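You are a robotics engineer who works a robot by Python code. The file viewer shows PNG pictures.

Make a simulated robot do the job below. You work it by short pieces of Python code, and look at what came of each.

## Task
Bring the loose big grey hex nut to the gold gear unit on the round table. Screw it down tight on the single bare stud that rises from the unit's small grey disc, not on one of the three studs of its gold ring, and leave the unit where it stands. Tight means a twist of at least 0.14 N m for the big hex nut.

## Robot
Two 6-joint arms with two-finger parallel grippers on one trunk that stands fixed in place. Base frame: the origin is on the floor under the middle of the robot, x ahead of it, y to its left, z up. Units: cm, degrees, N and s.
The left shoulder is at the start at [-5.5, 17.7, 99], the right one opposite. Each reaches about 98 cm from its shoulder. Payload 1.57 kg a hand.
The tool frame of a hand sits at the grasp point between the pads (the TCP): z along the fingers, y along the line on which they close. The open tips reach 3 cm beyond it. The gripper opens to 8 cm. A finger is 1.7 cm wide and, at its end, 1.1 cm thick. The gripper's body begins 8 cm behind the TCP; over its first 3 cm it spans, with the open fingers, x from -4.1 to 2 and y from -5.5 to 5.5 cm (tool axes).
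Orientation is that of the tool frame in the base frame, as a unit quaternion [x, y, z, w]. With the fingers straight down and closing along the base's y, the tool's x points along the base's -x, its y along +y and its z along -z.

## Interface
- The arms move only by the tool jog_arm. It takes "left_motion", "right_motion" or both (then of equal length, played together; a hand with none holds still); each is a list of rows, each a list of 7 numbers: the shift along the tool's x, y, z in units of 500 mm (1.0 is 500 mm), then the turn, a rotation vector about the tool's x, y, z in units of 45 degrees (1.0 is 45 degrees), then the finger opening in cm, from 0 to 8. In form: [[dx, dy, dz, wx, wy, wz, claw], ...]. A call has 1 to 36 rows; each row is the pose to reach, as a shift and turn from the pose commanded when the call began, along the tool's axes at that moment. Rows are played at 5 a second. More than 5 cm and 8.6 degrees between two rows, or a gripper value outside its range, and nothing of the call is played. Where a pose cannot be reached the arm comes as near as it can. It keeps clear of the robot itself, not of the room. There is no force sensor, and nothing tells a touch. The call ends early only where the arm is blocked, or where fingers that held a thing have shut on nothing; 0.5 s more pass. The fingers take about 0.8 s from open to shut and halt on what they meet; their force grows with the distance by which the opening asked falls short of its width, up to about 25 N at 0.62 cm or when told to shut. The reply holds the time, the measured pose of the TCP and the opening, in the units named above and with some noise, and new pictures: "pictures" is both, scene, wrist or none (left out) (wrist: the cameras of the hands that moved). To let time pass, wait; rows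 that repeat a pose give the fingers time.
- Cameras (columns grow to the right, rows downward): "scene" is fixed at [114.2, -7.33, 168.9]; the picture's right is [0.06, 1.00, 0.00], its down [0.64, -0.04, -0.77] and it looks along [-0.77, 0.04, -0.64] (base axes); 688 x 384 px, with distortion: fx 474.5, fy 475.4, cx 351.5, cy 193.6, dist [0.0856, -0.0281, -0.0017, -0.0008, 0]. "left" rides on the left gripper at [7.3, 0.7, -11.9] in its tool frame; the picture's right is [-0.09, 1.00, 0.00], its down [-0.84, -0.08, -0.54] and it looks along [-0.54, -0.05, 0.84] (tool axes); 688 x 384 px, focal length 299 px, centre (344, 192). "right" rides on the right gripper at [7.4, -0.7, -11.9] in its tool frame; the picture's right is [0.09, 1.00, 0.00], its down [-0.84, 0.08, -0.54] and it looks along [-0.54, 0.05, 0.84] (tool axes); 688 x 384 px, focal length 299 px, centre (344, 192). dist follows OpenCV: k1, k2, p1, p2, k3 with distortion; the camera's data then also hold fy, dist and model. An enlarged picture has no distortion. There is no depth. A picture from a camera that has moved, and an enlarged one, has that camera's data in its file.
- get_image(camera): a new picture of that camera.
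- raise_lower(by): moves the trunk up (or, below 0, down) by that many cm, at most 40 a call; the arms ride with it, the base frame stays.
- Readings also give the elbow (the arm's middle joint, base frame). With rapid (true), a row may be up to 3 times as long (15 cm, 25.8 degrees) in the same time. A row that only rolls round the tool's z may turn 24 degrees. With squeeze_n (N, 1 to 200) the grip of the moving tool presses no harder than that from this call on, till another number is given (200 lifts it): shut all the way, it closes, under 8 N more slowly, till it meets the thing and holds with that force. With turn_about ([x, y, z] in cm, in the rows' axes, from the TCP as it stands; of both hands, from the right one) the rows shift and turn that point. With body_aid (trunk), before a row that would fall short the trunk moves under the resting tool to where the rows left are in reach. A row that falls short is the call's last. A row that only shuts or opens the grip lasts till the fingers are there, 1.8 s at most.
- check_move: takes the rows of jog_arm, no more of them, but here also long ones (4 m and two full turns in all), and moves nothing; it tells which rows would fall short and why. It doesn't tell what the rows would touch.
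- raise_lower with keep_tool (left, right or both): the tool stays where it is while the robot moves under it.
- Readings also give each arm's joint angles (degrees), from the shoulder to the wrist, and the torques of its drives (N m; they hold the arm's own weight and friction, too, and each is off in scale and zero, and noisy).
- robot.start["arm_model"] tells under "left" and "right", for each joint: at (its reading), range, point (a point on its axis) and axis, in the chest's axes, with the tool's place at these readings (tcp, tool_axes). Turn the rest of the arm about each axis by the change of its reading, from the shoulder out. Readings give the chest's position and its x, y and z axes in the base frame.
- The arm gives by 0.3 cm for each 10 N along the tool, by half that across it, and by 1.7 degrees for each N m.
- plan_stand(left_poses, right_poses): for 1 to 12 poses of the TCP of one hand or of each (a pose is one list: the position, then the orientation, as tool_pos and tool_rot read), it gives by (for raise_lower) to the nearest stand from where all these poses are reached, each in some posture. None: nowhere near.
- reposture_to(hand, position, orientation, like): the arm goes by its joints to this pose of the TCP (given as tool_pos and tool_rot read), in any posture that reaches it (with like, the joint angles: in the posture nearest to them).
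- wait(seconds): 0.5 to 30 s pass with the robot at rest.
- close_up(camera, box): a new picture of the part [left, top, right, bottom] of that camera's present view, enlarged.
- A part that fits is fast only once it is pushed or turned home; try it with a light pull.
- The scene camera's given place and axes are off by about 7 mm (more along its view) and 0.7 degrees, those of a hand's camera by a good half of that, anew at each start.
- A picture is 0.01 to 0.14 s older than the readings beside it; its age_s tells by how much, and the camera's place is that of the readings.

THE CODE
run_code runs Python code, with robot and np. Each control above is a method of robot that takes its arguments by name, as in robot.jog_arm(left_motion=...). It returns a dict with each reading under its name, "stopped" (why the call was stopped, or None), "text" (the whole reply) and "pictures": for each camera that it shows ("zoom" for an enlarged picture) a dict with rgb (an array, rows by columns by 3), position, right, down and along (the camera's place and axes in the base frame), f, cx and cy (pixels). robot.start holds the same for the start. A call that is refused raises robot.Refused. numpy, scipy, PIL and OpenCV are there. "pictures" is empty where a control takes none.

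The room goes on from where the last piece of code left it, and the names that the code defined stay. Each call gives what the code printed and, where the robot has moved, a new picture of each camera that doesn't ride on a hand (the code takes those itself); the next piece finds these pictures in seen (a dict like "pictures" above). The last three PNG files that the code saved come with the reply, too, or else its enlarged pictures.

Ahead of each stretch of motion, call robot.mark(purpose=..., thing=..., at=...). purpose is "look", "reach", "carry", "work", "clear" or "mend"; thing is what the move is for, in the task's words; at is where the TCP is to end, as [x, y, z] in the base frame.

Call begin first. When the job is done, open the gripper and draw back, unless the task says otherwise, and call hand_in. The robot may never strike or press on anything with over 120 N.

Request:
begin()

```text
The code runs in /workdir/runs/start0.
clock: 0.0
left_tool_pos: [43.13, 20.28, 128.17]
left_tool_rot: [-0.001, 1.0, 0.0, 0.0]
left_finger_gap: 7.98
left_joint angles: [3.7, 21.0, 0.0, 35.9, 0.5, 81.7, -3.8]
left_joint torques: [-1.6, -11.98, 0.39, -7.56, 0.14, 0.16, 0.01]
left_elbow: [10.98, 18.41, 129.13]
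right_tool_pos: [45.17, -19.1, 125.7]
right_tool_rot: [0.0, 1.0, 0.0, 0.0]
right_finger_gap: 8.01
right_joint angles: [1.8, 19.4, 0.0, 43.2, 0.3, 81.7, -1.9]
right_joint torques: [0.6, -9.42, 2.04, -4.91, -0.09, 0.06, 0.02]
right_elbow: [10.54, -17.8, 129.39]
trunk travel left (down, up): [-27.3, 5.5]
chest position: [-8.43, 0.0, 99.55]
chest axes: [[0.9896, 0.0, -0.1437], [0.0, 1.0, 0.0], [0.1437, 0.0, 0.9896]]
at 0 s; pictures: scene
```

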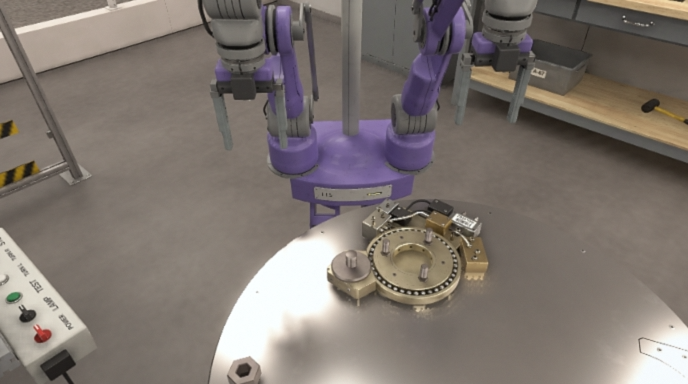

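```python
import json
from PIL import Image
print(robot.start.keys())
print(robot.start['arm_model'])
print({k:(v if k!='rgb' else v.shape) for k,v in robot.start['pictures']['scene'].items()})
a=robot.close_up(camera='scene',box=[310,190,500,320])
print(a['text'])
z1=a['pictures']['zoom']
Image.fromarray(z1['rgb']).save('z1.png')
a=robot.close_up(camera='scene',box=[200,330,300,384])
z2=a['pictures']['zoom']
Image.fromarray(z2['rgb']).save('z2.png')
print({k:(v if k!='rgb' else v.shape) for k,v in z2.items()})
L0=robot.get_image(camera='left')['pictures']['left']
R0=robot.get_image(camera='right')['pictures']['right']
Image.fromarray(np.vstack([L0['rgb'],R0['rgb']])).save('lr.png')
print({k:(v if k!='rgb' else v.shape) for k,v in L0.items()})
print({k:(v if k!='rgb' else v.shape) for k,v in R0.items()})
```

```text
dict_keys(['stopped', 'text', 'clock', 'left_tool_pos', 'left_tool_rot', 'left_finger_gap', 'left_joint angles', 'left_joint torques', 'left_elbow', 'right_tool_pos', 'right_tool_rot', 'right_finger_gap', 'right_joint angles', 'right_joint torques', 'right_elbow', 'trunk travel left (down, up)', 'chest position', 'chest axes', 'pictures', 'arm_model'])
{'left': {'at': [3.73, 21.0, 0.0, 35.87, 0.5, 81.73, -3.76], 'range': [[-129.0, 129.0], [-52.0, 84.0], [0.0, 0.0], [28.0, 167.0], [-164.0, 164.0], [-115.0, 115.0], [-172.0, 172.0]], 'point': [[3.0, 17.66, -16.19], [3.0, 17.66, 0.0], [6.68, 17.9, 9.61], [15.27, 18.46, 32.04], [33.8, 19.66, 57.71], [43.78, 20.31, 57.71], [44.71, 20.32, 51.28]], 'axis': [[0.0, 0.0, 1.0], [0.0, 0.0, 0.0], [0.0, 0.0, 0.0], [0.0, 0.0, 0.0], [-0.9979, -0.0651, 0.0], [-0.0651, 0.9978, -0.0087], [-0.1441, -0.0008, 0.9896]], 'slides': [False, False, False, False, False, False, False], 'tcp': [46.95, 20.33, 35.94], 'tool_axes': [[-0.9896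, 0.0, -0.1441], [-0.0002, 1.0, 0.0007], [0.1441, 0.0008, -0.9896]]}, 'right': {'at': [1.85, 19.44, 0.0, 43.17, 0.27, 81.72, -1.86], 'range': [[-129.0, 129.0], [-52.0, 84.0], [0.0, 0.0], [28.0, 167.0], [-164.0, 164.0], [-115.0, 115.0], [-172.0, 172.0]], 'point': [[3.0, -17.66, -16.19], [3.0, -17.66, 0.0], [6.43, -17.77, 9.71], [14.42, -18.02, 32.36], [36.08, -18.72, 55.47], [46.08, -19.05, 55.47], [47.01, -19.05, 49.04]], 'axis': [[0.0, 0.0, -1.0], [0.0, 0.0, 0.0], [0.0, 0.0, 0.0], [0.0, 0.0, 0.0], [0.9995, -0.0322, 0.0], [0.0322, 0.9995, 0.0046], [0.1441, -0.0001, -0.9896]], 'slides': [False, False, False, False, False, False, False], 'tcp': [49.24, -19.05, 33.7], 'tool_axes': [[-0.9896, 0.0, -0.1441], [0.0, 1.0, 0.0], [0.1441, -0.0001, -0.9896]]}}
{'position': array([114.2 ,  -7.33, 168.9 ]), 'right': array([0.0582, 0.9983, 0.    ]), 'down': array([ 0.6399, -0.0373, -0.7675]), 'along': array([-0.7662,  0.0446, -0.641 ]), 'f': 474.5, 'cx': 351.5, 'cy': 193.6, 'fy': 475.4, 'dist': array([ 0.0856, -0.0281, -0.0017, -0.0008,  0.    ]), 'model': 'radial', 'age_s': 0.097, 'rgb': (384, 688, 3)}
2.96 times; it has an f, cx and cy of its own
{'position': array([114.2 ,  -7.33, 168.9 ]), 'right': array([0.0582, 0.9983, 0.    ]), 'down': array([ 0.6399, -0.0373, -0.7675]), 'along': array([-0.7662,  0.0446, -0.641 ]), 'f': 3311.7, 'cx': 1042.5, 'cy': -933.4, 'age_s': 0.097, 'rgb': (382, 688, 3)}
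{'position': array([ 35.8 ,  21.01, 140.14]), 'right': array([0.0929, 0.9957, 0.0012]), 'down': array([ 0.8364, -0.0787,  0.5425]), 'along': array([ 0.5402, -0.0494, -0.8401]), 'f': 298.7, 'cx': 344.0, 'cy': 192.0, 'age_s': 0.038, 'rgb': (384, 688, 3)}
{'position': array([ 37.67, -19.67, 137.53]), 'right': array([-9.190e-02,  9.958e-01, -4.000e-04]), 'down': array([0.8369, 0.0774, 0.5419]), 'along': array([ 0.5396,  0.0494, -0.8405]), 'f': 298.7, 'cx': 344.0, 'cy': 192.0, 'age_s': 0.049, 'rgb': (384, 688, 3)}
at 0 s; pictures: z1.png, z2.png, lr.png
```

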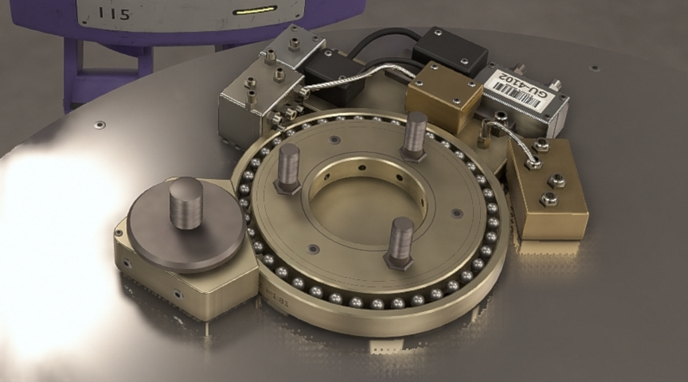

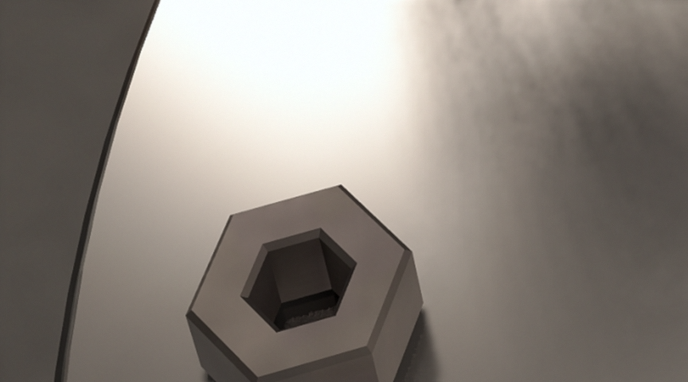

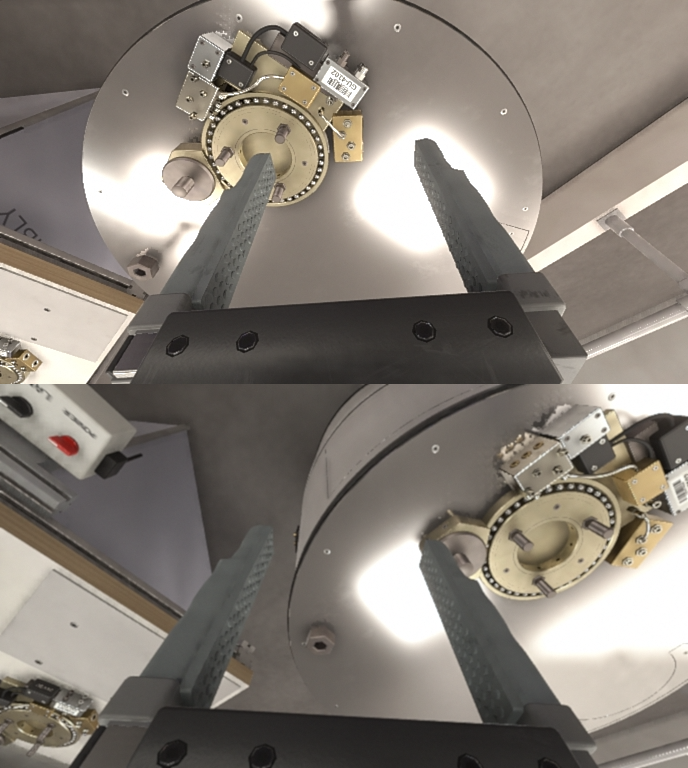

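```python
import cv2
def cu(cam,box,name=None):
    p=robot.close_up(camera=cam,box=box)['pictures']['zoom']
    if name: Image.fromarray(p['rgb']).save(name)
    return p
Ls=cu('left',[140,145,255,210],'a.png')
Ln=cu('left',[90,235,205,300],'b.png')
Rn=cu('right',[265,220,380,285],'c.png')
Ss=cu('scene',[295,235,410,300])
def ray(p,u,v):
    if 'dist' in p:
        K=np.array([[p['f'],0,p['cx']],[0,p['fy'],p['cy']],[0,0,1]])
        x,y=cv2.undistortPoints(np.array([[[u,v]]],float),K,p['dist'])[0,0]
    else:
        x,y=(u-p['cx'])/p['f'],(v-p['cy'])/p['f']
    d=p['along']+x*p['right']+y*p['down']
    return np.array(p['position'],float),d/np.linalg.norm(d)
def tri(rs):
    A=np.zeros((3,3));b=np.zeros(3)
    for o,d in rs:
        M=np.eye(3)-np.outer(d,d);A+=M;b+=M@o
    X=np.linalg.solve(A,b)
    return X,[np.linalg.norm(np.cross(X-o,d)) for o,d in rs]
def onz(p,u,v,z):
    o,d=ray(p,u,v);return o+d*(z-o[2])/d[2]
def proj(p,X):
    d=np.array(X,float)-p['position']
    return np.array([p['cx']+p['f']*(d@p['right'])/(d@p['along']),p['cy']+p['f']*(d@p['down'])/(d@p['along'])]).T
```

```text
at 0 s; pictures: a.png, b.png, c.png
```

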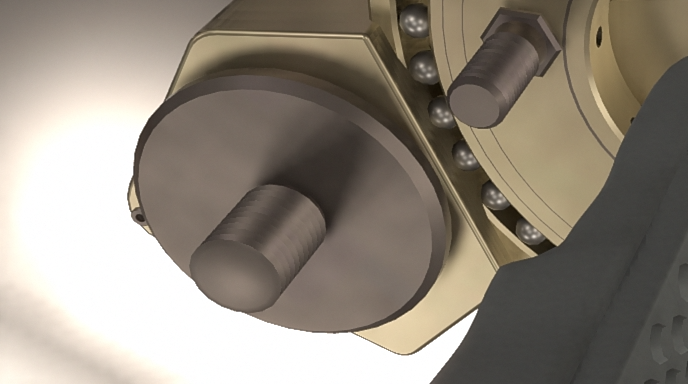

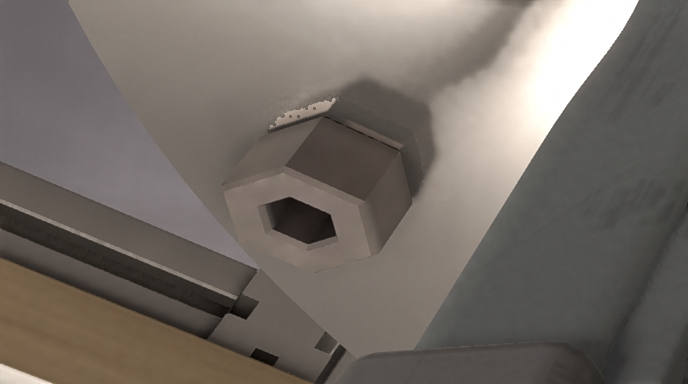

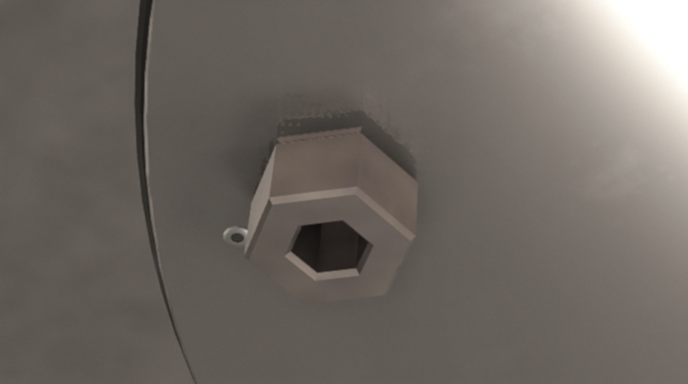

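```python
Image.fromarray(Ss['rgb']).save('d.png')
Rs=cu('right',[400,120,640,254],'e.png')
Lu=cu('left',[150,85,390,219],'f.png')
```

```text
at 0 s; pictures: d.png, e.png, f.png
```

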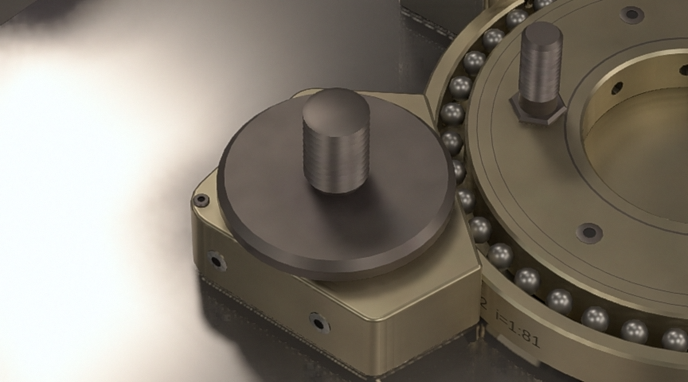

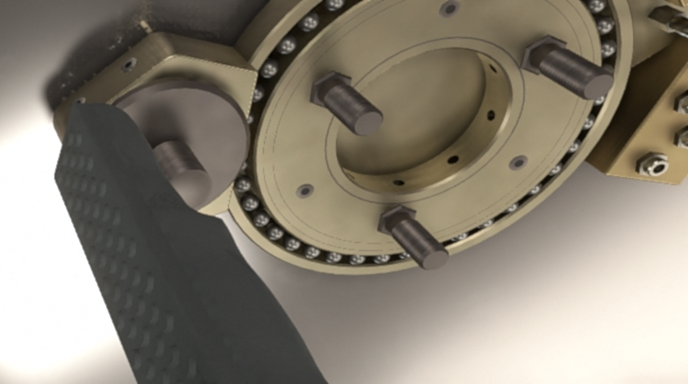

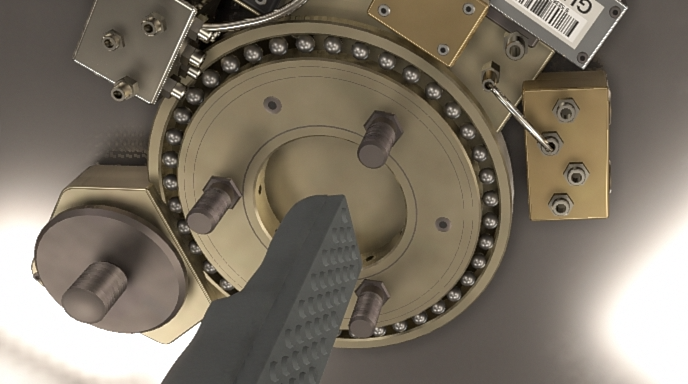

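```python
from scipy.optimize import least_squares
from scipy.spatial.transform import Rotation as Rot
S0=robot.start['pictures']['scene']
obs={
'stud':[('L',Ls,234,275),('S',Ss,336,111)],
'A':[('L',Ls,475,105),('S',Ss,541,33),('R',Rs,369,123)],
'B':[('S',z1,416,118),('R',Rs,598,83),('L',Lu,371,156)],
'C':[('S',z1,402,224),('R',Rs,435,259),('L',Lu,361,327)],
's1':[('S',Ss,632,15),('L',Lu,272,104),('R',Rs,449,8)],
's2':[('S',Ss,589,233),('R',Rs,305,191)],
's3':[('S',z1,457,213),('L',Lu,443,224),('R',Rs,518,163)],
'nut':[('S',z2,299,280),('L',Ln,299,221),('R',Rn,329,249)],
't1':[('S',z1,100,125),('L',L0,126,92),('R',R0,435,65)],
't2':[('S',S0,258,291),('L',L0,101,191),('R',R0,327,167)],
'sm':[('S',Ss,201,200),('L',Ls,139,215)],
}
for k,v in obs.items():
    X,e=tri([ray(p,u,w) for c,p,u,w in v]);print(k,X.round(2),np.round(e,2))
names=list(obs)
X0=np.array([tri([ray(p,u,w) for c,p,u,w in obs[k]])[0] for k in names])
ci={'S':0,'L':1,'R':2}
def res(x):
    c=x[:18].reshape(3,6);X=x[18:].reshape(-1,3);r=[]
    for i,k in enumerate(names):
        for cn,p,u,w in obs[k]:
            o,d=ray(p,u,w);cc=c[ci[cn]]
            o=o+cc[:3];d=Rot.from_rotvec(np.radians(cc[3:])).apply(d)
            v=X[i]-o;v/=np.linalg.norm(v)
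            r+=list(np.cross(v,d)*p['f']/1.5)
    r+=list(c[0]/np.array([.5,.5,.5,.45,.45,.45]))+list(c[1]/.25)+list(c[2]/.25)
    return np.array(r)
s=least_squares(res,np.r_[np.zeros(18),X0.ravel()])
print(s.cost,s.x[:18].reshape(3,6).round(2))
for k,X in zip(names,s.x[18:].reshape(-1,3)):print(k,X.round(2))
cc0=s.x[:18].reshape(3,6)
def corr(p,cn):
    c=cc0[ci[cn]];q=dict(p);R=Rot.from_rotvec(np.radians(c[3:]))
    q['position']=p['position']+c[:3]
    for k in('right','down','along'):q[k]=R.apply(p[k])
    return q
```

```text
stud [ 55.7   -3.78 105.7 ] [0.23 0.23]
A [ 52.07   3.24 105.54] [0.09 0.59 0.54]
B [ 49.56  11.71 105.5 ] [0.56 0.55 0.05]
C [ 58.51   9.28 105.44] [0.57 0.55 0.1 ]
s1 [ 48.02   6.83 102.14] [0.53 0.02 0.52]
s2 [ 57.45   4.21 102.19] [0.54 0.54]
s3 [ 54.92  13.64 102.16] [0.5  0.08 0.51]
nut [ 74.71 -20.74 101.86] [0.62 0.26 0.46]
t1 [43.35 -8.82 99.59] [0.53 0.12 0.49]
t2 [ 58.05 -20.6   99.55] [0.5  0.18 0.35]
sm [ 55.85  -8.03 102.08] [0.22 0.22]
6.739062650172656 [[-0.2   0.47 -0.26  0.27  0.22  0.25]
 [-0.12  0.08  0.28 -0.06 -0.16 -0.2 ]
 [ 0.17 -0.2  -0.22 -0.14  0.03 -0.13]]
stud [ 55.56  -3.47 106.2 ]
A [ 52.06   3.21 105.68]
B [ 49.58  11.68 105.64]
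C [ 58.5    9.24 105.6 ]
s1 [ 48.02   6.82 102.3 ]
s2 [ 57.38   4.24 102.3 ]
s3 [ 54.92  13.6  102.33]
nut [ 74.47 -20.65 102.14]
t1 [43.3  -8.81 99.85]
t2 [ 57.89 -20.53  99.87]
sm [ 55.7   -7.68 102.6 ]
at 0 s; pictures: none, as the robot has not moved
```

```python
z2c,Rnc,Lnc,Lsc,Ssc=corr(z2,'S'),corr(Rn,'R'),corr(Ln,'L'),corr(Ls,'L'),corr(Ss,'S')
for nm,pts in {'c1':[(z2c,231,215),(Rnc,271,203),(Lnc,223,188)],'c2':[(z2c,341,185),(Rnc,358,189),(Lnc,286,167)],'c3':[(z2c,412,252),(Rnc,414,238),(Lnc,366,200)],'c4':[(z2c,372,353),(Rnc,386,294),(Lnc,377,256)],
 'b2':[(Rnc,360,130),(Lnc,325,117)],'b3':[(z2c,423,303),(Rnc,417,180),(Lnc,400,151)],'b1':[(Rnc,277,143),(Lnc,268,133)]}.items():
    X,e=tri([ray(*a) for a in pts]);print(nm,X.round(2),np.round(e,2))
P=np.array([onz(z2c,u,v,102.1) for u,v in[(231,215),(341,185),(412,252),(372,353),(257,383),(186,317)]])
c=P.mean(0);print(c,np.linalg.norm(P-c,axis=1),np.degrees(np.arctan2((P-c)[:,1],(P-c)[:,0])))
def overlay(p,curves,name,sc=2):
    im=cv2.resize(p['rgb'],None,fx=sc,fy=sc,interpolation=cv2.INTER_CUBIC).copy()
    for C in curves:
        uv=(proj(p,C)+0.0)*sc
        cv2.polylines(im,[np.round(uv*16).astype(np.int32)],True,(0,255,0),1,cv2.LINE_AA,4)
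    if name: Image.fromarray(im).save(name)
    return im
def circ(c,r,n=48,a0=0):
    t=np.radians(a0)+np.arange(n)*2*np.pi/n
    return np.array(c)+r*np.c_[np.cos(t),np.sin(t),0*t]
X,e=tri([ray(Lsc,286,210),ray(Ssc,336,176)]);print(X,e)
cs=[circ([55.56,-3.47,106.0],1.0),circ([55.56,-3.47,X[2]],1.0),circ([55.56,-3.47,X[2]],3.5)]
overlay(Lsc,cs,'a.png');overlay(Ssc,cs,'b.png');
```

```text
c1 [ 72.83 -22.32 102.15] [0.03 0.01 0.03]
c2 [ 72.17 -19.98 102.09] [0.03 0.01 0.02]
c3 [ 73.89 -18.28 102.04] [0.03 0.04 0.04]
c4 [ 76.23 -18.93 102.09] [0.02 0.05 0.05]
b2 [ 72.2  -20.05  99.82] [0.08 0.08]
b3 [ 73.85 -18.29  99.9 ] [0.01 0.05 0.05]
b1 [ 72.93 -22.38  99.68] [0.01 0.01]
[ 74.50760104 -20.63732743 102.1       ] [2.43751858 2.4297859  2.44500828 2.4418906  2.37094007 2.46100808] [-135.04765736  164.9465896   104.58643632   45.11295504  -15.66792651
  -73.93417951]
[ 55.54588451  -3.49184437 103.3047492 ] [np.float64(0.02934483876862122), np.float64(0.029344838768632493)]
at 0 s; pictures: a.png, b.png
```

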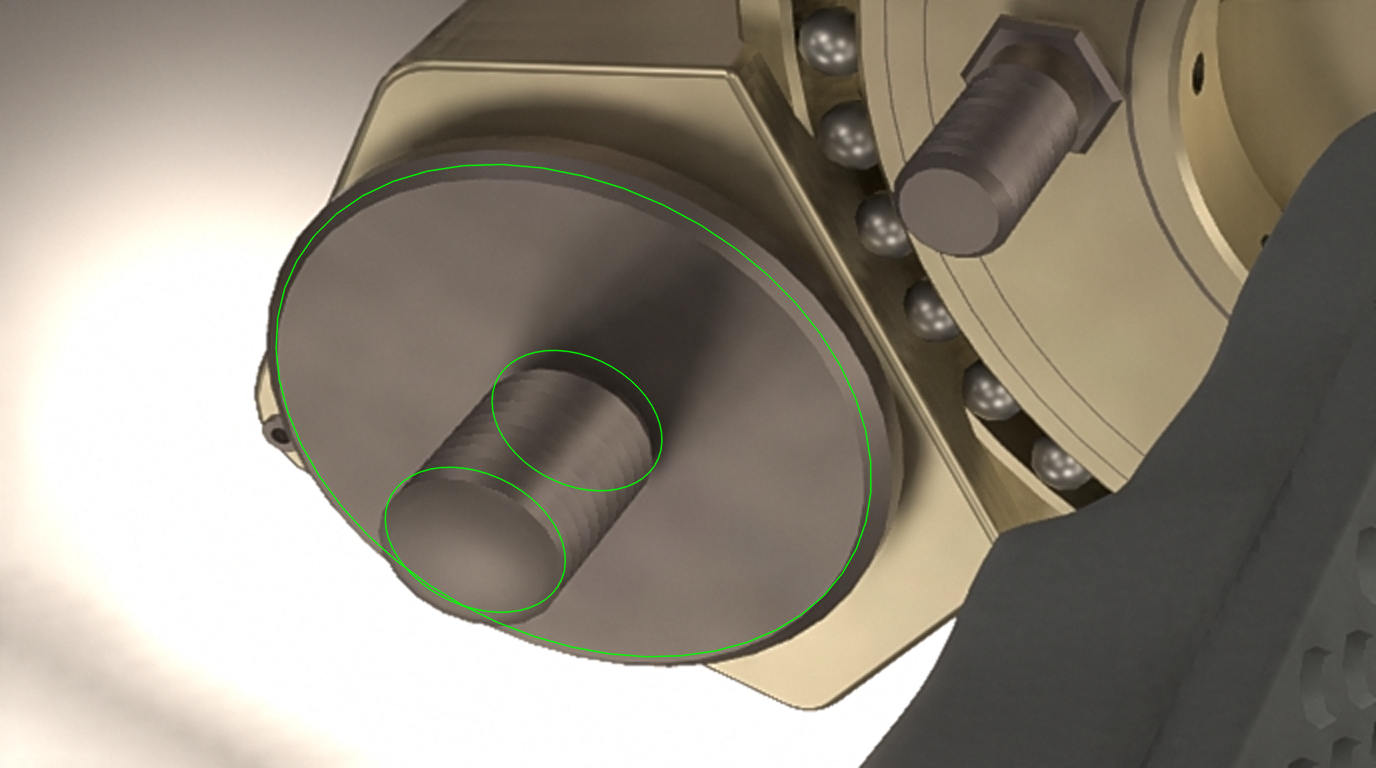

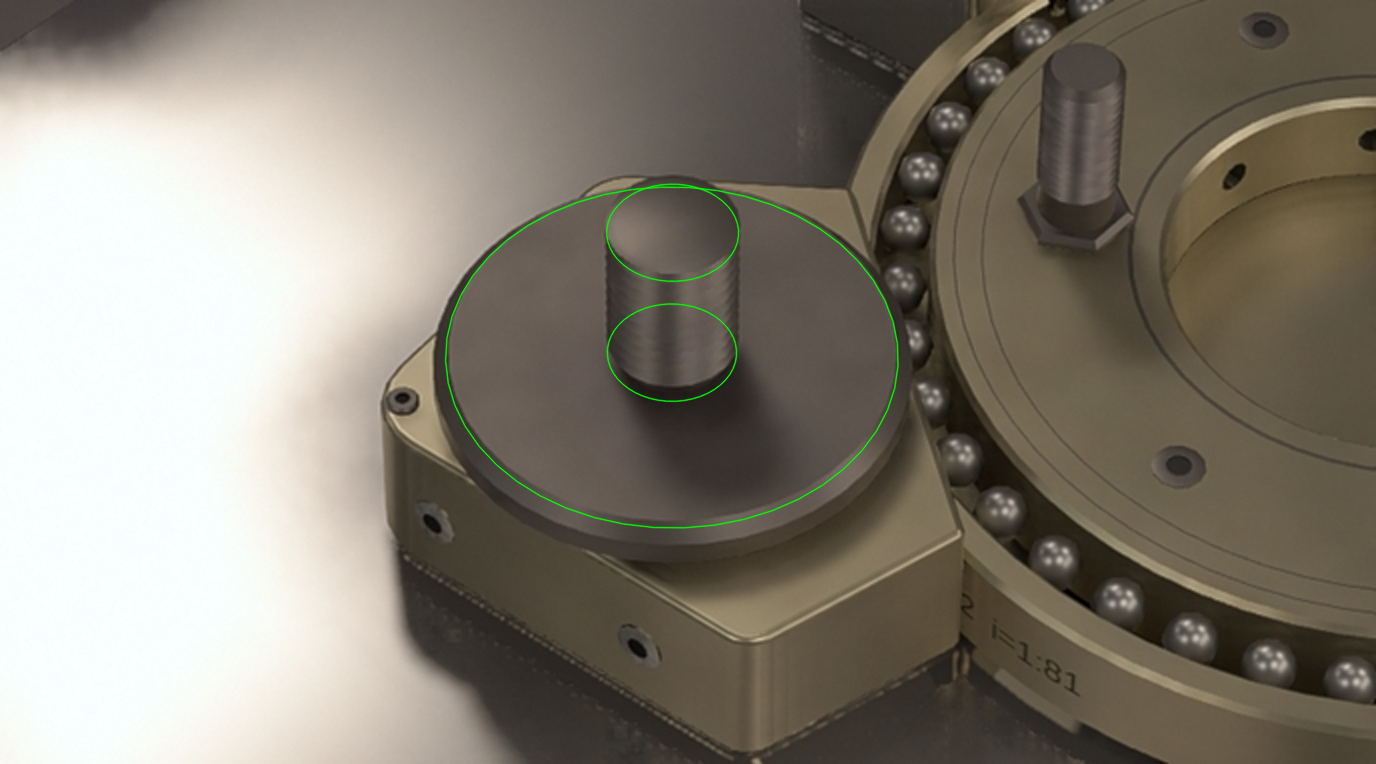

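```python
def Rdown(yaw,tilt=0):  # yaw about base z (ccw from above)
    return Rot.from_euler('z',yaw,degrees=True)*Rot.from_euler('y',-tilt,degrees=True)*Rot.from_quat([0,1,0,0])
def pose(p,yaw,tilt=0): return list(map(float,p))+list(map(float,Rdown(yaw,tilt).as_quat()))
for nm,ps in {'nut':[pose([74.5,-20.64,103.2],-15)],'nut+up':[pose([74.5,-20.64,103.2],-15),pose([74.5,-20.64,109],-15)],'stud':[pose([55.55,-3.48,z],y) for z in(107,111) for y in(-120,0,120)],
   'all':[pose([74.5,-20.64,103.2],-15),pose([74.5,-20.64,107],-15)]+[pose([55.55,-3.48,z],y) for z in(107,111) for y in(-120,0,120)]}.items():
    try: print(nm,robot.plan_stand(right_poses=ps)['text'])
    except Exception as e: print(nm,e)
st=robot.start
def rowto(p0,R0_,p,R,g):
    return list(R0_.inv().apply(np.array(p)-p0)/50)+list(np.degrees((R0_.inv()*R).as_rotvec())/45)+[g]
p0=np.array(st['right_tool_pos']);Rr=Rot.from_quat(st['right_tool_rot'])
for p,y,t in [([74.5,-20.64,103.2],-15,0),([74.5,-20.64,108],-15,0),([74.5,-20.64,103.2],-15,20),([74.5,-20.64,103.2],-15,35),([55.55,-3.48,107],0,0)]:
    print(p,t,robot.check_move(right_motion=[rowto(p0,Rr,p,Rdown(y,t),8)])['text'])
```

```text
nut by: None
nut+up by: None
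stud by: 0.0
all by: None
[74.5, -20.64, 103.2] 0 right hand would fall short: row 1 (row 1: the arm is stretched; short by 24.3 cm and 9.0 degrees; no clear posture reaches the last pose from here; with body_aid the robot looks for a place from which the rows are in reach)
[74.5, -20.64, 108] 0 right hand would fall short: row 1 (row 1: the arm can't take that pose from this posture; short by 26.7 cm and 12.0 degrees; no clear posture reaches the last pose from here; with body_aid the robot looks for a place from which the rows are in reach)
[74.5, -20.64, 103.2] 20 right hand would fall short: row 1 (row 1: the arm is stretched; short by 7.0 cm and 4.0 degrees; the last pose is in reach with the trunk moved by 5.0 cm; with body_aid the robot looks for a place from which the rows are in reach)
[74.5, -20.64, 103.2] 35 every row is in reach
[55.55, -3.48, 107] 0 every row is in reach
at 0 s; pictures: scene
```

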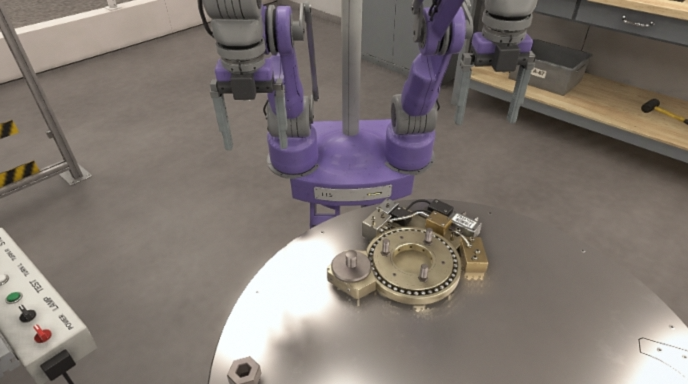

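```python
NUT=np.array([74.51,-20.64,100.95]);STUD=np.array([55.55,-3.48,106.2])
def tcp_for(c,R,off=(0,0,2.45)): return np.array(c)-R.apply(off)
for t in (24,26,28,30,32):
    R=Rdown(-15,t);g=tcp_for(NUT,R)
    rows=[rowto(p0,Rr,g-R.apply([0,0,6]),R,7),rowto(p0,Rr,g,R,7),rowto(p0,Rr,g+[-1,0,3],R,7)]
    print(t,robot.check_move(right_motion=rows)['text'])
for t in (28,30):
  for ys in ([120,90,60,30,0,-30,-60,-90],[90,60,30,0,-30,-60]):
    rows=[rowto(p0,Rr,tcp_for(STUD+[0,0,2.5 if i==0 else 1],Rdown(y,t)),Rdown(y,t),4) for i,y in enumerate(ys)]
    print(t,ys,robot.check_move(right_motion=rows)['text'])
Rf=cu('right',[220,110,480,255],'a.png')
```

```text
24 every row is in reach
26 every row is in reach
28 every row is in reach
30 every row is in reach
32 every row is in reach
28 [120, 90, 60, 30, 0, -30, -60, -90] every row is in reach
28 [90, 60, 30, 0, -30, -60] every row is in reach
30 [120, 90, 60, 30, 0, -30, -60, -90] every row is in reach
30 [90, 60, 30, 0, -30, -60] every row is in reach
at 0 s; pictures: scene, a.png
```

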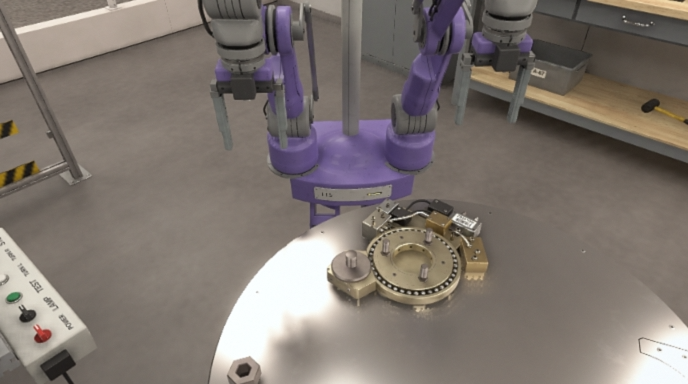

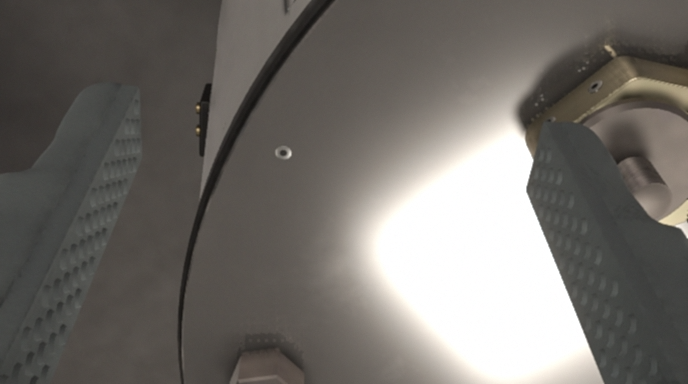

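```python
from scipy.spatial.transform import Slerp
cmd={'p':p0.copy(),'R':Rr,'g':8.0}
log=[]
def show(r):
    R=Rot.from_quat(r['right_tool_rot'])
    print('t',r['clock'],'stopped',r['stopped'],'pos',r['right_tool_pos'],'err',np.round(np.array(r['right_tool_pos'])-cmd['p'],2),'rot err(base)',np.round(np.degrees((R*cmd['R'].inv()).as_rotvec()),2),'gap',r['right_finger_gap'])
    print('   q',r['right_joint angles'],'tau',r['right_joint torques'],'chest',r.get('chest position'))
def play(poses,check=False,**kw):
    rows=[rowto(cmd['p'],cmd['R'],p,R,g) for p,R,g in poses]
    if check: return robot.check_move(right_motion=rows)['text']
    r=robot.jog_arm(right_motion=rows,**kw)
    cmd['p'],cmd['R'],cmd['g']=np.array(poses[-1][0],float),poses[-1][1],poses[-1][2]
    log.append(r);show(r)
    if r['stopped']: print(r['text'])
    return r
def ease(n): return (1-np.cos(np.pi*np.arange(1,n+1)/n))/2
def line(p,R,g,n,via=None):
    sl=Slerp([0,1],Rot.concatenate([cmd['R'],R]));p=np.array(p,float);out=[]
    for s_ in ease(n):
        q=cmd['p']*(1-s_)+p*s_ if via is None else (1-s_)**2*cmd['p']+2*s_*(1-s_)*np.array(via)+s_**2*p
        out.append((q,sl(min(s_,1)),cmd['g']*(1-s_)+g*s_))
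    return out
TILT=26
Rg=Rdown(-15,TILT);pg=tcp_for(NUT,Rg);pre=pg-Rg.apply([0,0,4.5])
path=line(pre,Rg,6.6,14,via=pre+[-7,0.5,11])
print(play(path,check=True))
robot.mark(purpose='reach',thing='big grey hex nut',at=list(map(float,pg)))
r=play(path,pictures='wrist')
R1=r['pictures']['right'];Image.fromarray(R1['rgb']).save('a.png')
R1z=cu('right',[250,70,440,190],'b.png')
print(r['text'])
```

```text
right hand would fall short: row 6, 7, 8, 9 (row 6: the arm can't take that pose from this posture; short by 2.6 cm and 2.0 degrees; another posture of the arm reaches the last pose; with body_aid the robot looks for a place from which the rows are in reach)
t 2.1 stopped None pos [57.17, -19.27, 119.82] err [-14.4    0.58  12.62] rot err(base) [ 1.89 16.6   9.52] gap 7.43
   q [1.0, 41.0, 0.0, 39.1, -1.5, 72.7, 4.6] tau [0.85, -13.66, 1.98, -5.19, -0.1, -0.17, 0.01] chest [-8.44, 0.01, 99.57]
clock: 2.1
left_tool_pos: [43.11, 20.29, 128.17]
left_tool_rot: [-0.001, 1.0, 0.0, 0.0]
left_finger_gap: 7.98
left_joint angles: [3.7, 20.9, 0.0, 36.0, 0.5, 81.7, -3.8]
left_joint torques: [-1.44, -12.15, 0.39, -7.61, 0.11, 0.14, -0.02]
left_elbow: [10.98, 18.41, 129.13]
right_tool_pos: [57.17, -19.27, 119.82]
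right_tool_rot: [0.045, 0.996, -0.013, 0.081]
right_finger_gap: 7.43
right_joint angles: [1.0, 41.0, 0.0, 39.1, -1.5, 72.7, 4.6]
right_joint torques: [0.85, -13.66, 1.98, -5.19, -0.1, -0.17, 0.01]
right_elbow: [20.44, -18.27, 121.65]
right hand out of reach, approached as far as the arm can: row 6 (row 6: the arm can't take that pose from this posture; short by 1.3 cm and 1.0 degrees)
right joints allow a turn about the tool's z of: [160.0, -170.0]
trunk travel left (down, up): [-27.3, 5.5]
chest position: [-8.44, 0.01, 99.57]
chest axes: [[0.9897, 0.0, -0.1434], [0.0, 1.0, -0.0001], [0.1434, 0.0001, 0.9897]]
at 2 s; pictures: scene, a.png, b.png
```

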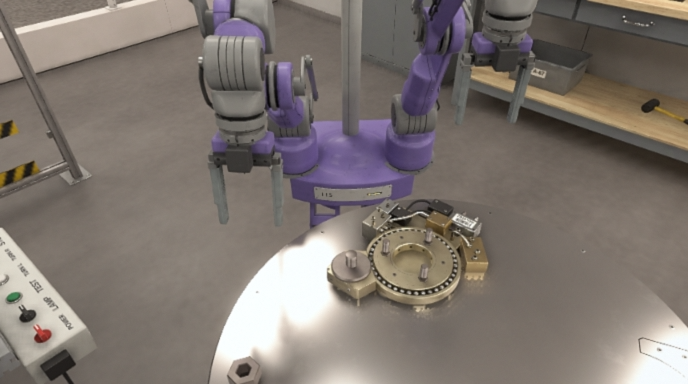

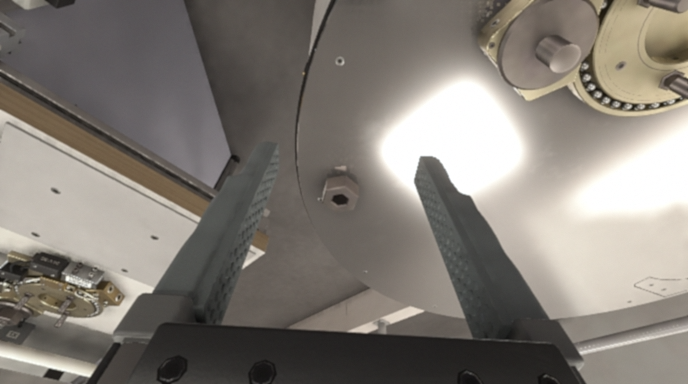

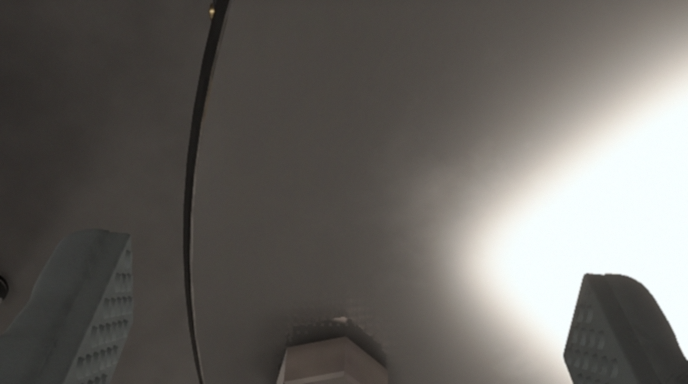

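```python
R1s=cu('right',[480,0,680,112],'a.png');R1n=cu('right',[283,158,398,223],'b.png')
r1=r
def sync(r):
    cmd['p']=np.array(r['right_tool_pos']);cmd['R']=Rot.from_quat(r['right_tool_rot'])
sync(r);cmd['g']=7.43
path=line(pre,Rg,6.6,9,via=(cmd['p']+pre)/2+[-1,0,-1])
print(play(path,check=True))
```

```text
every row is in reach
at 2 s; pictures: scene, a.png, b.png
```

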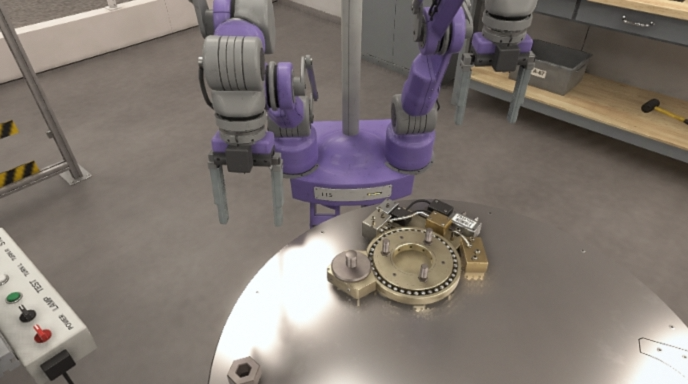

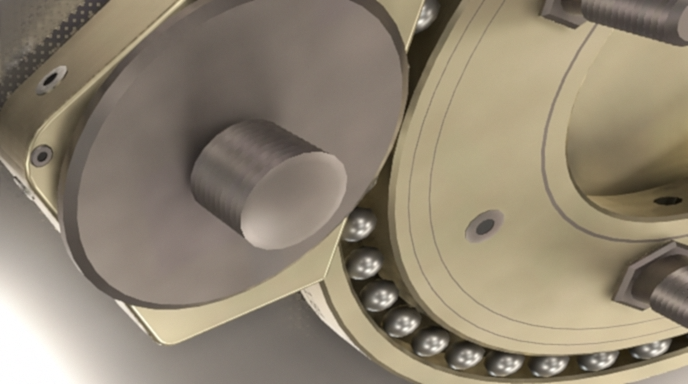

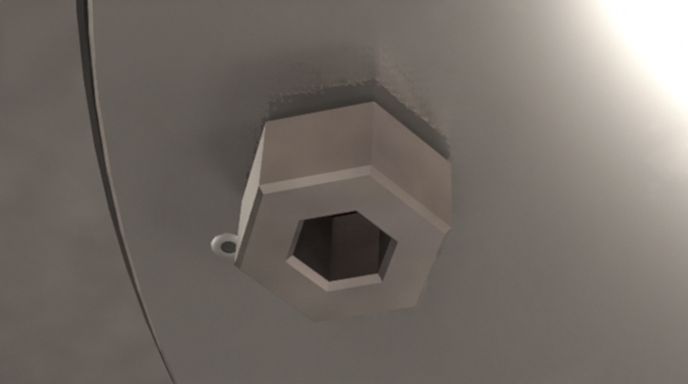

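```python
def go(path,**kw):
    t=play(path,check=True)
    if 'every row is in reach' not in t:
        print('NOT PLAYED',t);return None
    return play(path,**kw)
r=go(path,pictures='wrist');r2=r
R2=r['pictures']['right'];Image.fromarray(R2['rgb']).save('a.png')
R2z=cu('right',[250,80,440,200],'b.png')
L2z=cu('left',[60,230,220,330],'c.png')
```

```text
t 4.7 stopped None pos [71.38, -19.75, 107.18] err [-0.19  0.1  -0.02] rot err(base) [ 0.32  0.21 -0.02] gap 6.81
   q [-0.2, 65.0, 0.0, 43.5, -7.6, 56.9, 18.1] tau [0.67, -15.91, 2.0, -5.87, -0.22, -0.61, 0.0] chest [-8.58, 0.0, 99.35]
at 5 s; pictures: scene, a.png, b.png, c.png
```

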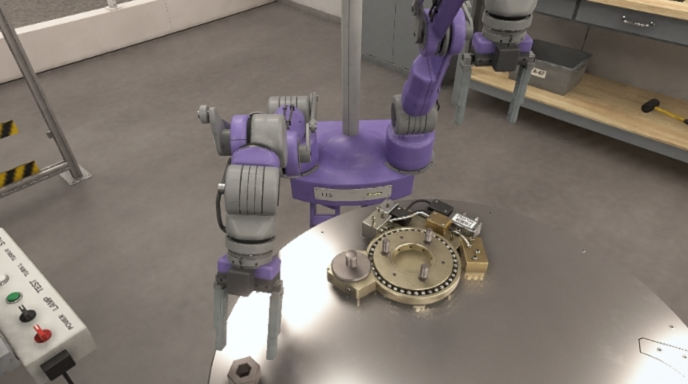

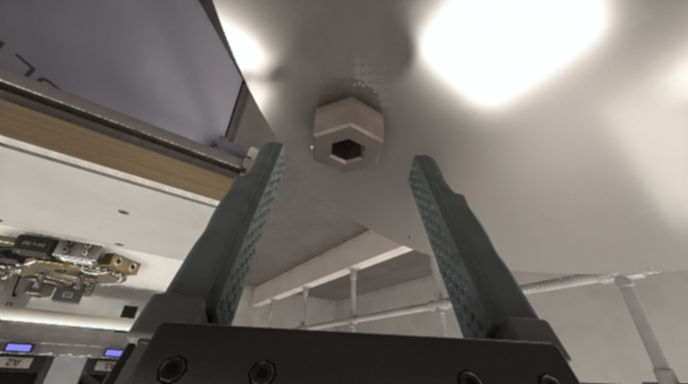

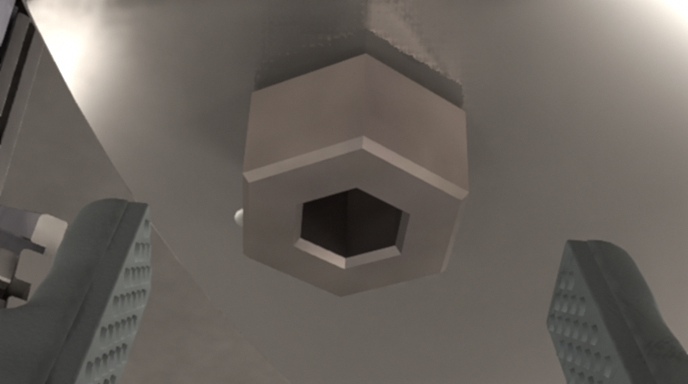

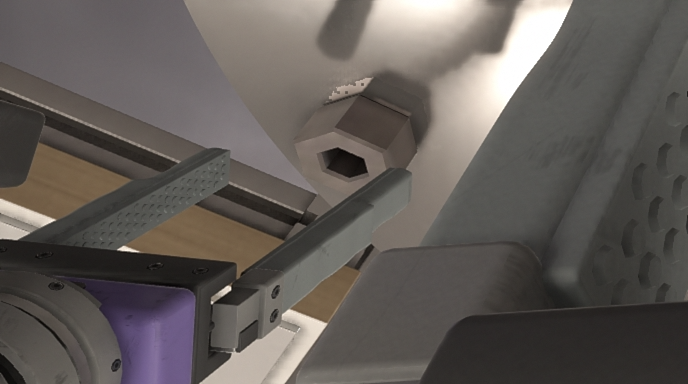

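```python
S2z=cu('scene',[190,310,310,384],'a.png')
def cam(p,c):
    B=np.c_[p['right'],p['down'],p['along']]
    B2=B@Rot.from_rotvec(np.radians(c[3:])).as_matrix()
    q=dict(p);q['position']=p['position']+B@c[:3];q['right'],q['down'],q['along']=B2.T
    return q
def uvres(q,X,u,v,sig=1.5):
    o,d=ray(q,u,v);w=X-o;w/=np.linalg.norm(w)
    sg=np.hypot(sig/q['f'],0.0008)
    return list(np.cross(w,d)/sg)
obs2={k:list(v) for k,v in obs.items() if k!='nut'}
obs2['stud'].append(('R',R1s,294,200));obs2['s2'].append(('R',R1s,485,226));obs2['sm'].append(('R',R1s,42,156))
nutobs=[] # cam,p,kind,idx,u,v ; idx0 at heading -135, going cw
for c,p,kind,pts in [('R',R2z,'o',[(243,173),(363,136),(469,193)]),('R',R2z,'t',[(249,182),(363,148),(462,199),(442,271),(341,296),(247,255)]),('R',R2z,'b',[(252,92),(366,54),(466,111)]),
  ('R',R1n,'o',[(260,185),(371,166),(451,227)]),('R',R1n,'t',[(265,193),(369,175),(444,232)]),('R',R1n,'b',[(266,123),(374,101),(451,162)]),
  ('R',Rn,'o',[(270,198),(358,187),(416,236)]),('R',Rn,'b',[(277,143),(360,131),(417,180)]),
  ('L',Ln,'o',[(222,185),(286,167),(367,199),(378,255)]),('L',Ln,'b',[(268,133),(325,117),(400,151),(412,202)]),
  ('S',z2,'t',[(233,215),(340,185),(408,250),(369,347),(257,377),(190,313)])]:
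    for i,(u,v) in enumerate(pts): nutobs.append((c,p,kind,i,u,v))
fobs=[('R',R2z,r2,1,-1,148,204),('R',R2z,r2,-1,-1,150,287),('R',R2z,r2,1,1,568,240),('R',R2z,r2,-1,1,547,323),('L',L2z,r2,1,-1,229,151),('L',L2z,r2,-1,-1,227,185)]
names2=list(obs2)
def T(r): return np.array(r['right_tool_pos']),Rot.from_quat(r['right_tool_rot'])
def res2(x):
    c=x[:18].reshape(3,6);n=x[18:25];fw,fz=x[25:27];X=x[27:].reshape(-1,3);r=[]
    for i,k in enumerate(names2):
        for cn,p,u,w in obs2[k]: r+=uvres(cam(p,c[ci[cn]]),X[i],u,w)
    for cn,p,kind,i,u,v in nutobs:
        a=np.radians(n[3]-60*i);rad=n[4]-(n[5] if kind=='t' else 0);z={'t':n[2],'o':n[2]-n[5],'b':n[2]-n[6]+n[5]}[kind]
        r+=uvres(cam(p,c[ci[cn]]),np.array([n[0]+rad*np.cos(a),n[1]+rad*np.sin(a),z]),u,v)
    for cn,p,rr,sx,sy,u,v in fobs:
        t,R=T(rr);r+=uvres(cam(p,c[ci[cn]]),t+R.apply([sx*fw,sy*rr['right_finger_gap']/2,fz]),u,v,3)
    r+=list(c[0]/np.array([.5,.5,.8,.45,.45,.45]))+list(c[1]/.25)+list(c[2]/.25)+[(fz-3)/.05]
    return np.array(r)
X0=np.array([tri([ray(p,u,w) for c,p,u,w in obs2[k]])[0] for k in names2])
s2=least_squares(res2,np.r_[np.zeros(18),74.5,-20.6,102.15,-135,2.48,.1,2.4,.85,3,X0.ravel()],loss='soft_l1')
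CC=s2.x[:18].reshape(3,6)
print(s2.cost,len(s2.fun),CC.round(2));print('nut',s2.x[18:25].round(2),'finger',s2.x[25:27].round(2))
for k,X in zip(names2,s2.x[27:].reshape(-1,3)):print(k,X.round(2))
print(np.round(np.linalg.norm(s2.fun[:-19].reshape(-1,3),axis=1),1))
```

```text
30.242922744354306 250 [[ 0.58  0.07  1.09  0.16 -0.13 -0.25]
 [ 0.06 -0.16 -0.2  -0.19 -0.27 -0.12]
 [-0.   -0.31  0.42 -0.37 -0.49 -0.4 ]]
nut [ 7.4390e+01 -2.0540e+01  1.0229e+02 -1.3496e+02  2.4200e+00  1.3000e-01
  2.3600e+00] finger [0.78 2.99]
stud [ 55.51  -3.5  106.17]
A [ 51.99   3.1  105.51]
B [ 49.49  11.53 105.35]
C [ 58.4    9.12 105.4 ]
s1 [ 47.95   6.64 102.07]
s2 [ 57.33   4.11 102.19]
s3 [ 54.83  13.45 102.07]
t1 [43.31 -8.89 99.74]
t2 [ 57.87 -20.54  99.92]
sm [ 55.67  -7.68 102.66]
[0.5 0.7 0.6 0.5 0.4 0.7 0.1 1.2 1.2 0.3 0.2 0.3 0.8 0.3 0.5 0.1 0.9 0.6
 0.8 0.  0.7 0.2 0.2 0.3 0.5 0.1 0.4 1.1 1.3 1.  0.2 0.4 0.1 0.5 0.7 0.6
 0.9 0.3 1.5 1.1 0.8 0.3 1.3 1.3 1.1 1.9 1.4 0.6 1.2 0.8 0.9 1.1 0.4 0.5
 1.4 2.1 1.6 0.2 0.4 1.2 0.5 1.7 0.3 0.2 0.6 0.4 0.6 0.6 0.3 0.8 0.9 0.6
 0.6 0.6 0.3 0.5 0.8]
at 5 s; pictures: a.png
```

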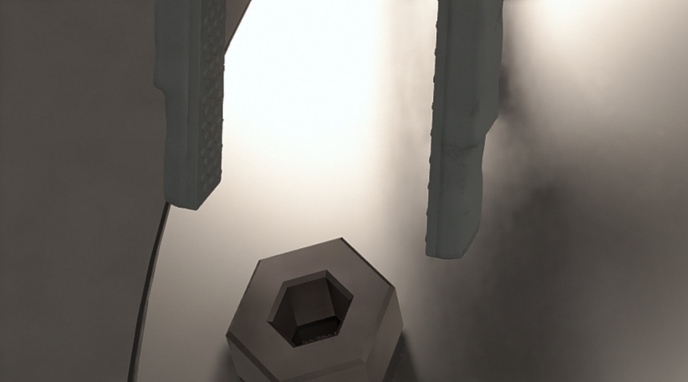

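```python
sync(r2);cmd['g']=6.8
NUT=np.array([74.39,-20.54,101.12])
pg=tcp_for(NUT,Rg,(0,0,2.5))
robot.mark(purpose='reach',thing='big grey hex nut',at=list(map(float,pg)))
path=line(pg,Rg,5.6,5)+[(pg,Rg,0)]
r=go(path,pictures='wrist');r3=r
R3z=cu('right',[250,95,440,215],'b.png')
L3z=cu('left',[90,235,205,300],'c.png')
S3z=cu('scene',[190,310,310,384],'a.png')
```

```text
t 7.0 stopped None pos [73.46, -20.24, 103.27] err [ 0.13  0.02 -0.1 ] rot err(base) [-0.06 -0.1  -0.1 ] gap 4.85
   q [0.1, 68.9, 0.0, 47.3, -8.0, 56.4, 17.9] tau [0.64, -16.82, 1.89, -5.48, -0.22, -0.65, -0.03] chest [-8.56, 0.0, 99.35]
at 7 s; pictures: scene, b.png, c.png, a.png
```

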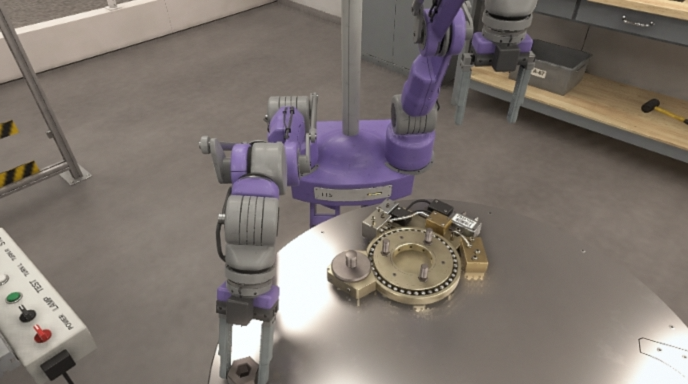

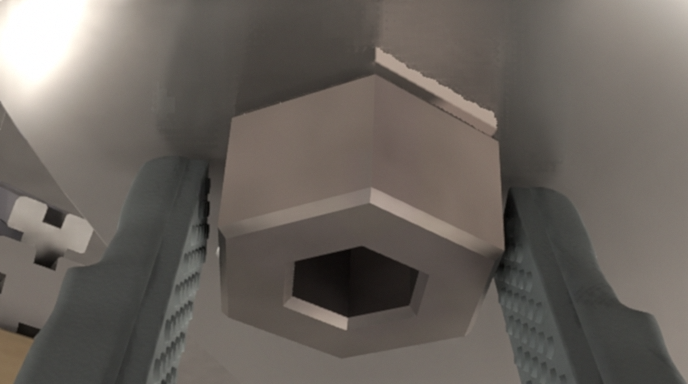

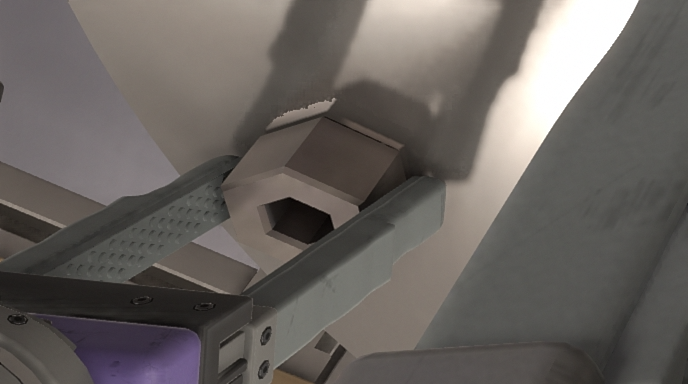

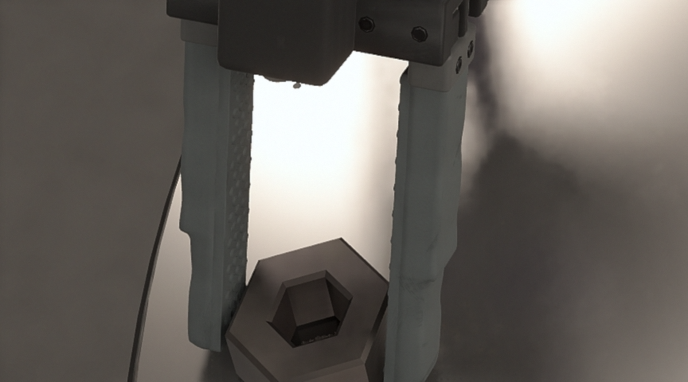

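```python
a=robot.get_image(camera='right');print(a['text'],a.keys())
R3z=cu('right',[250,95,440,215],'b.png')
S3z=cu('scene',[190,310,310,384],'a.png')
```

```text
taken dict_keys(['stopped', 'text', 'taken', 'pictures'])
at 7 s; pictures: b.png, a.png
```

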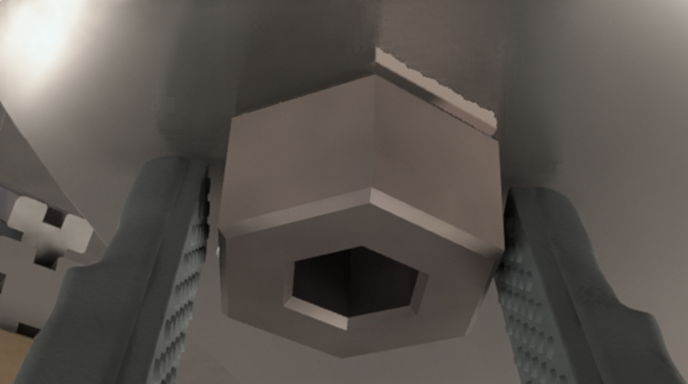

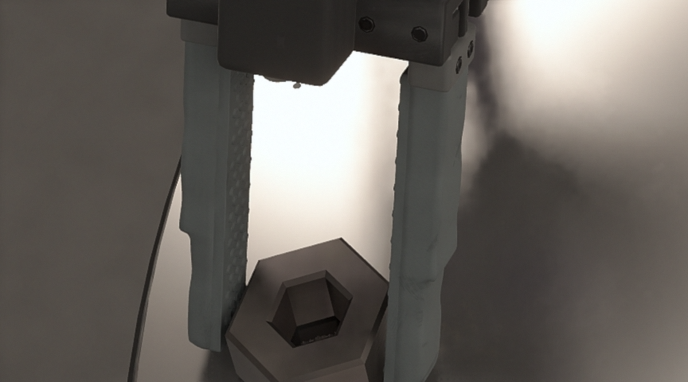

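```python
print(r3['text'])
r=robot.wait(seconds=0.5);show(r);r3b=r
R3z=cu('right',[250,95,440,215],'b.png')
S3z=cu('scene',[190,310,310,384],'a.png')
```

```text
clock: 7.0
left_tool_pos: [43.13, 20.28, 128.17]
left_tool_rot: [-0.001, 1.0, 0.0, 0.0]
left_finger_gap: 7.98
left_joint angles: [3.7, 21.4, 0.0, 35.3, 0.5, 81.7, -3.8]
left_joint torques: [-1.41, -11.68, 0.44, -7.28, 0.14, 0.12, 0.01]
left_elbow: [11.64, 18.37, 129.0]
right_tool_pos: [73.46, -20.24, 103.27]
right_tool_rot: [0.128, 0.966, -0.03, 0.224]
right_finger_gap: 4.85
right_joint angles: [0.1, 68.9, 0.0, 47.3, -8.0, 56.4, 17.9]
right_joint torques: [0.64, -16.82, 1.89, -5.48, -0.22, -0.65, -0.03]
right_elbow: [27.88, -17.65, 106.37]
right joints allow a turn about the tool's z of: [150.0, -190.0]
trunk travel left (down, up): [-27.2, 5.5]
chest position: [-8.56, 0.0, 99.35]
chest axes: [[0.9895, 0.0, -0.1442], [0.0, 1.0, 0.0], [0.1442, 0.0, 0.9895]]
t 7.5 stopped None pos [73.47, -20.24, 103.27] err [ 0.14  0.02 -0.1 ] rot err(base) [-0.06 -0.1  -0.1 ] gap 4.85
   q [0.1, 68.9, 0.0, 47.3, -8.0, 56.4, 17.9] tau [0.73, -17.12, 2.03, -5.48, -0.18, -0.68, 0.02] chest [-8.57, 0.0, 99.35]
at 8 s; pictures: scene, b.png, a.png
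```

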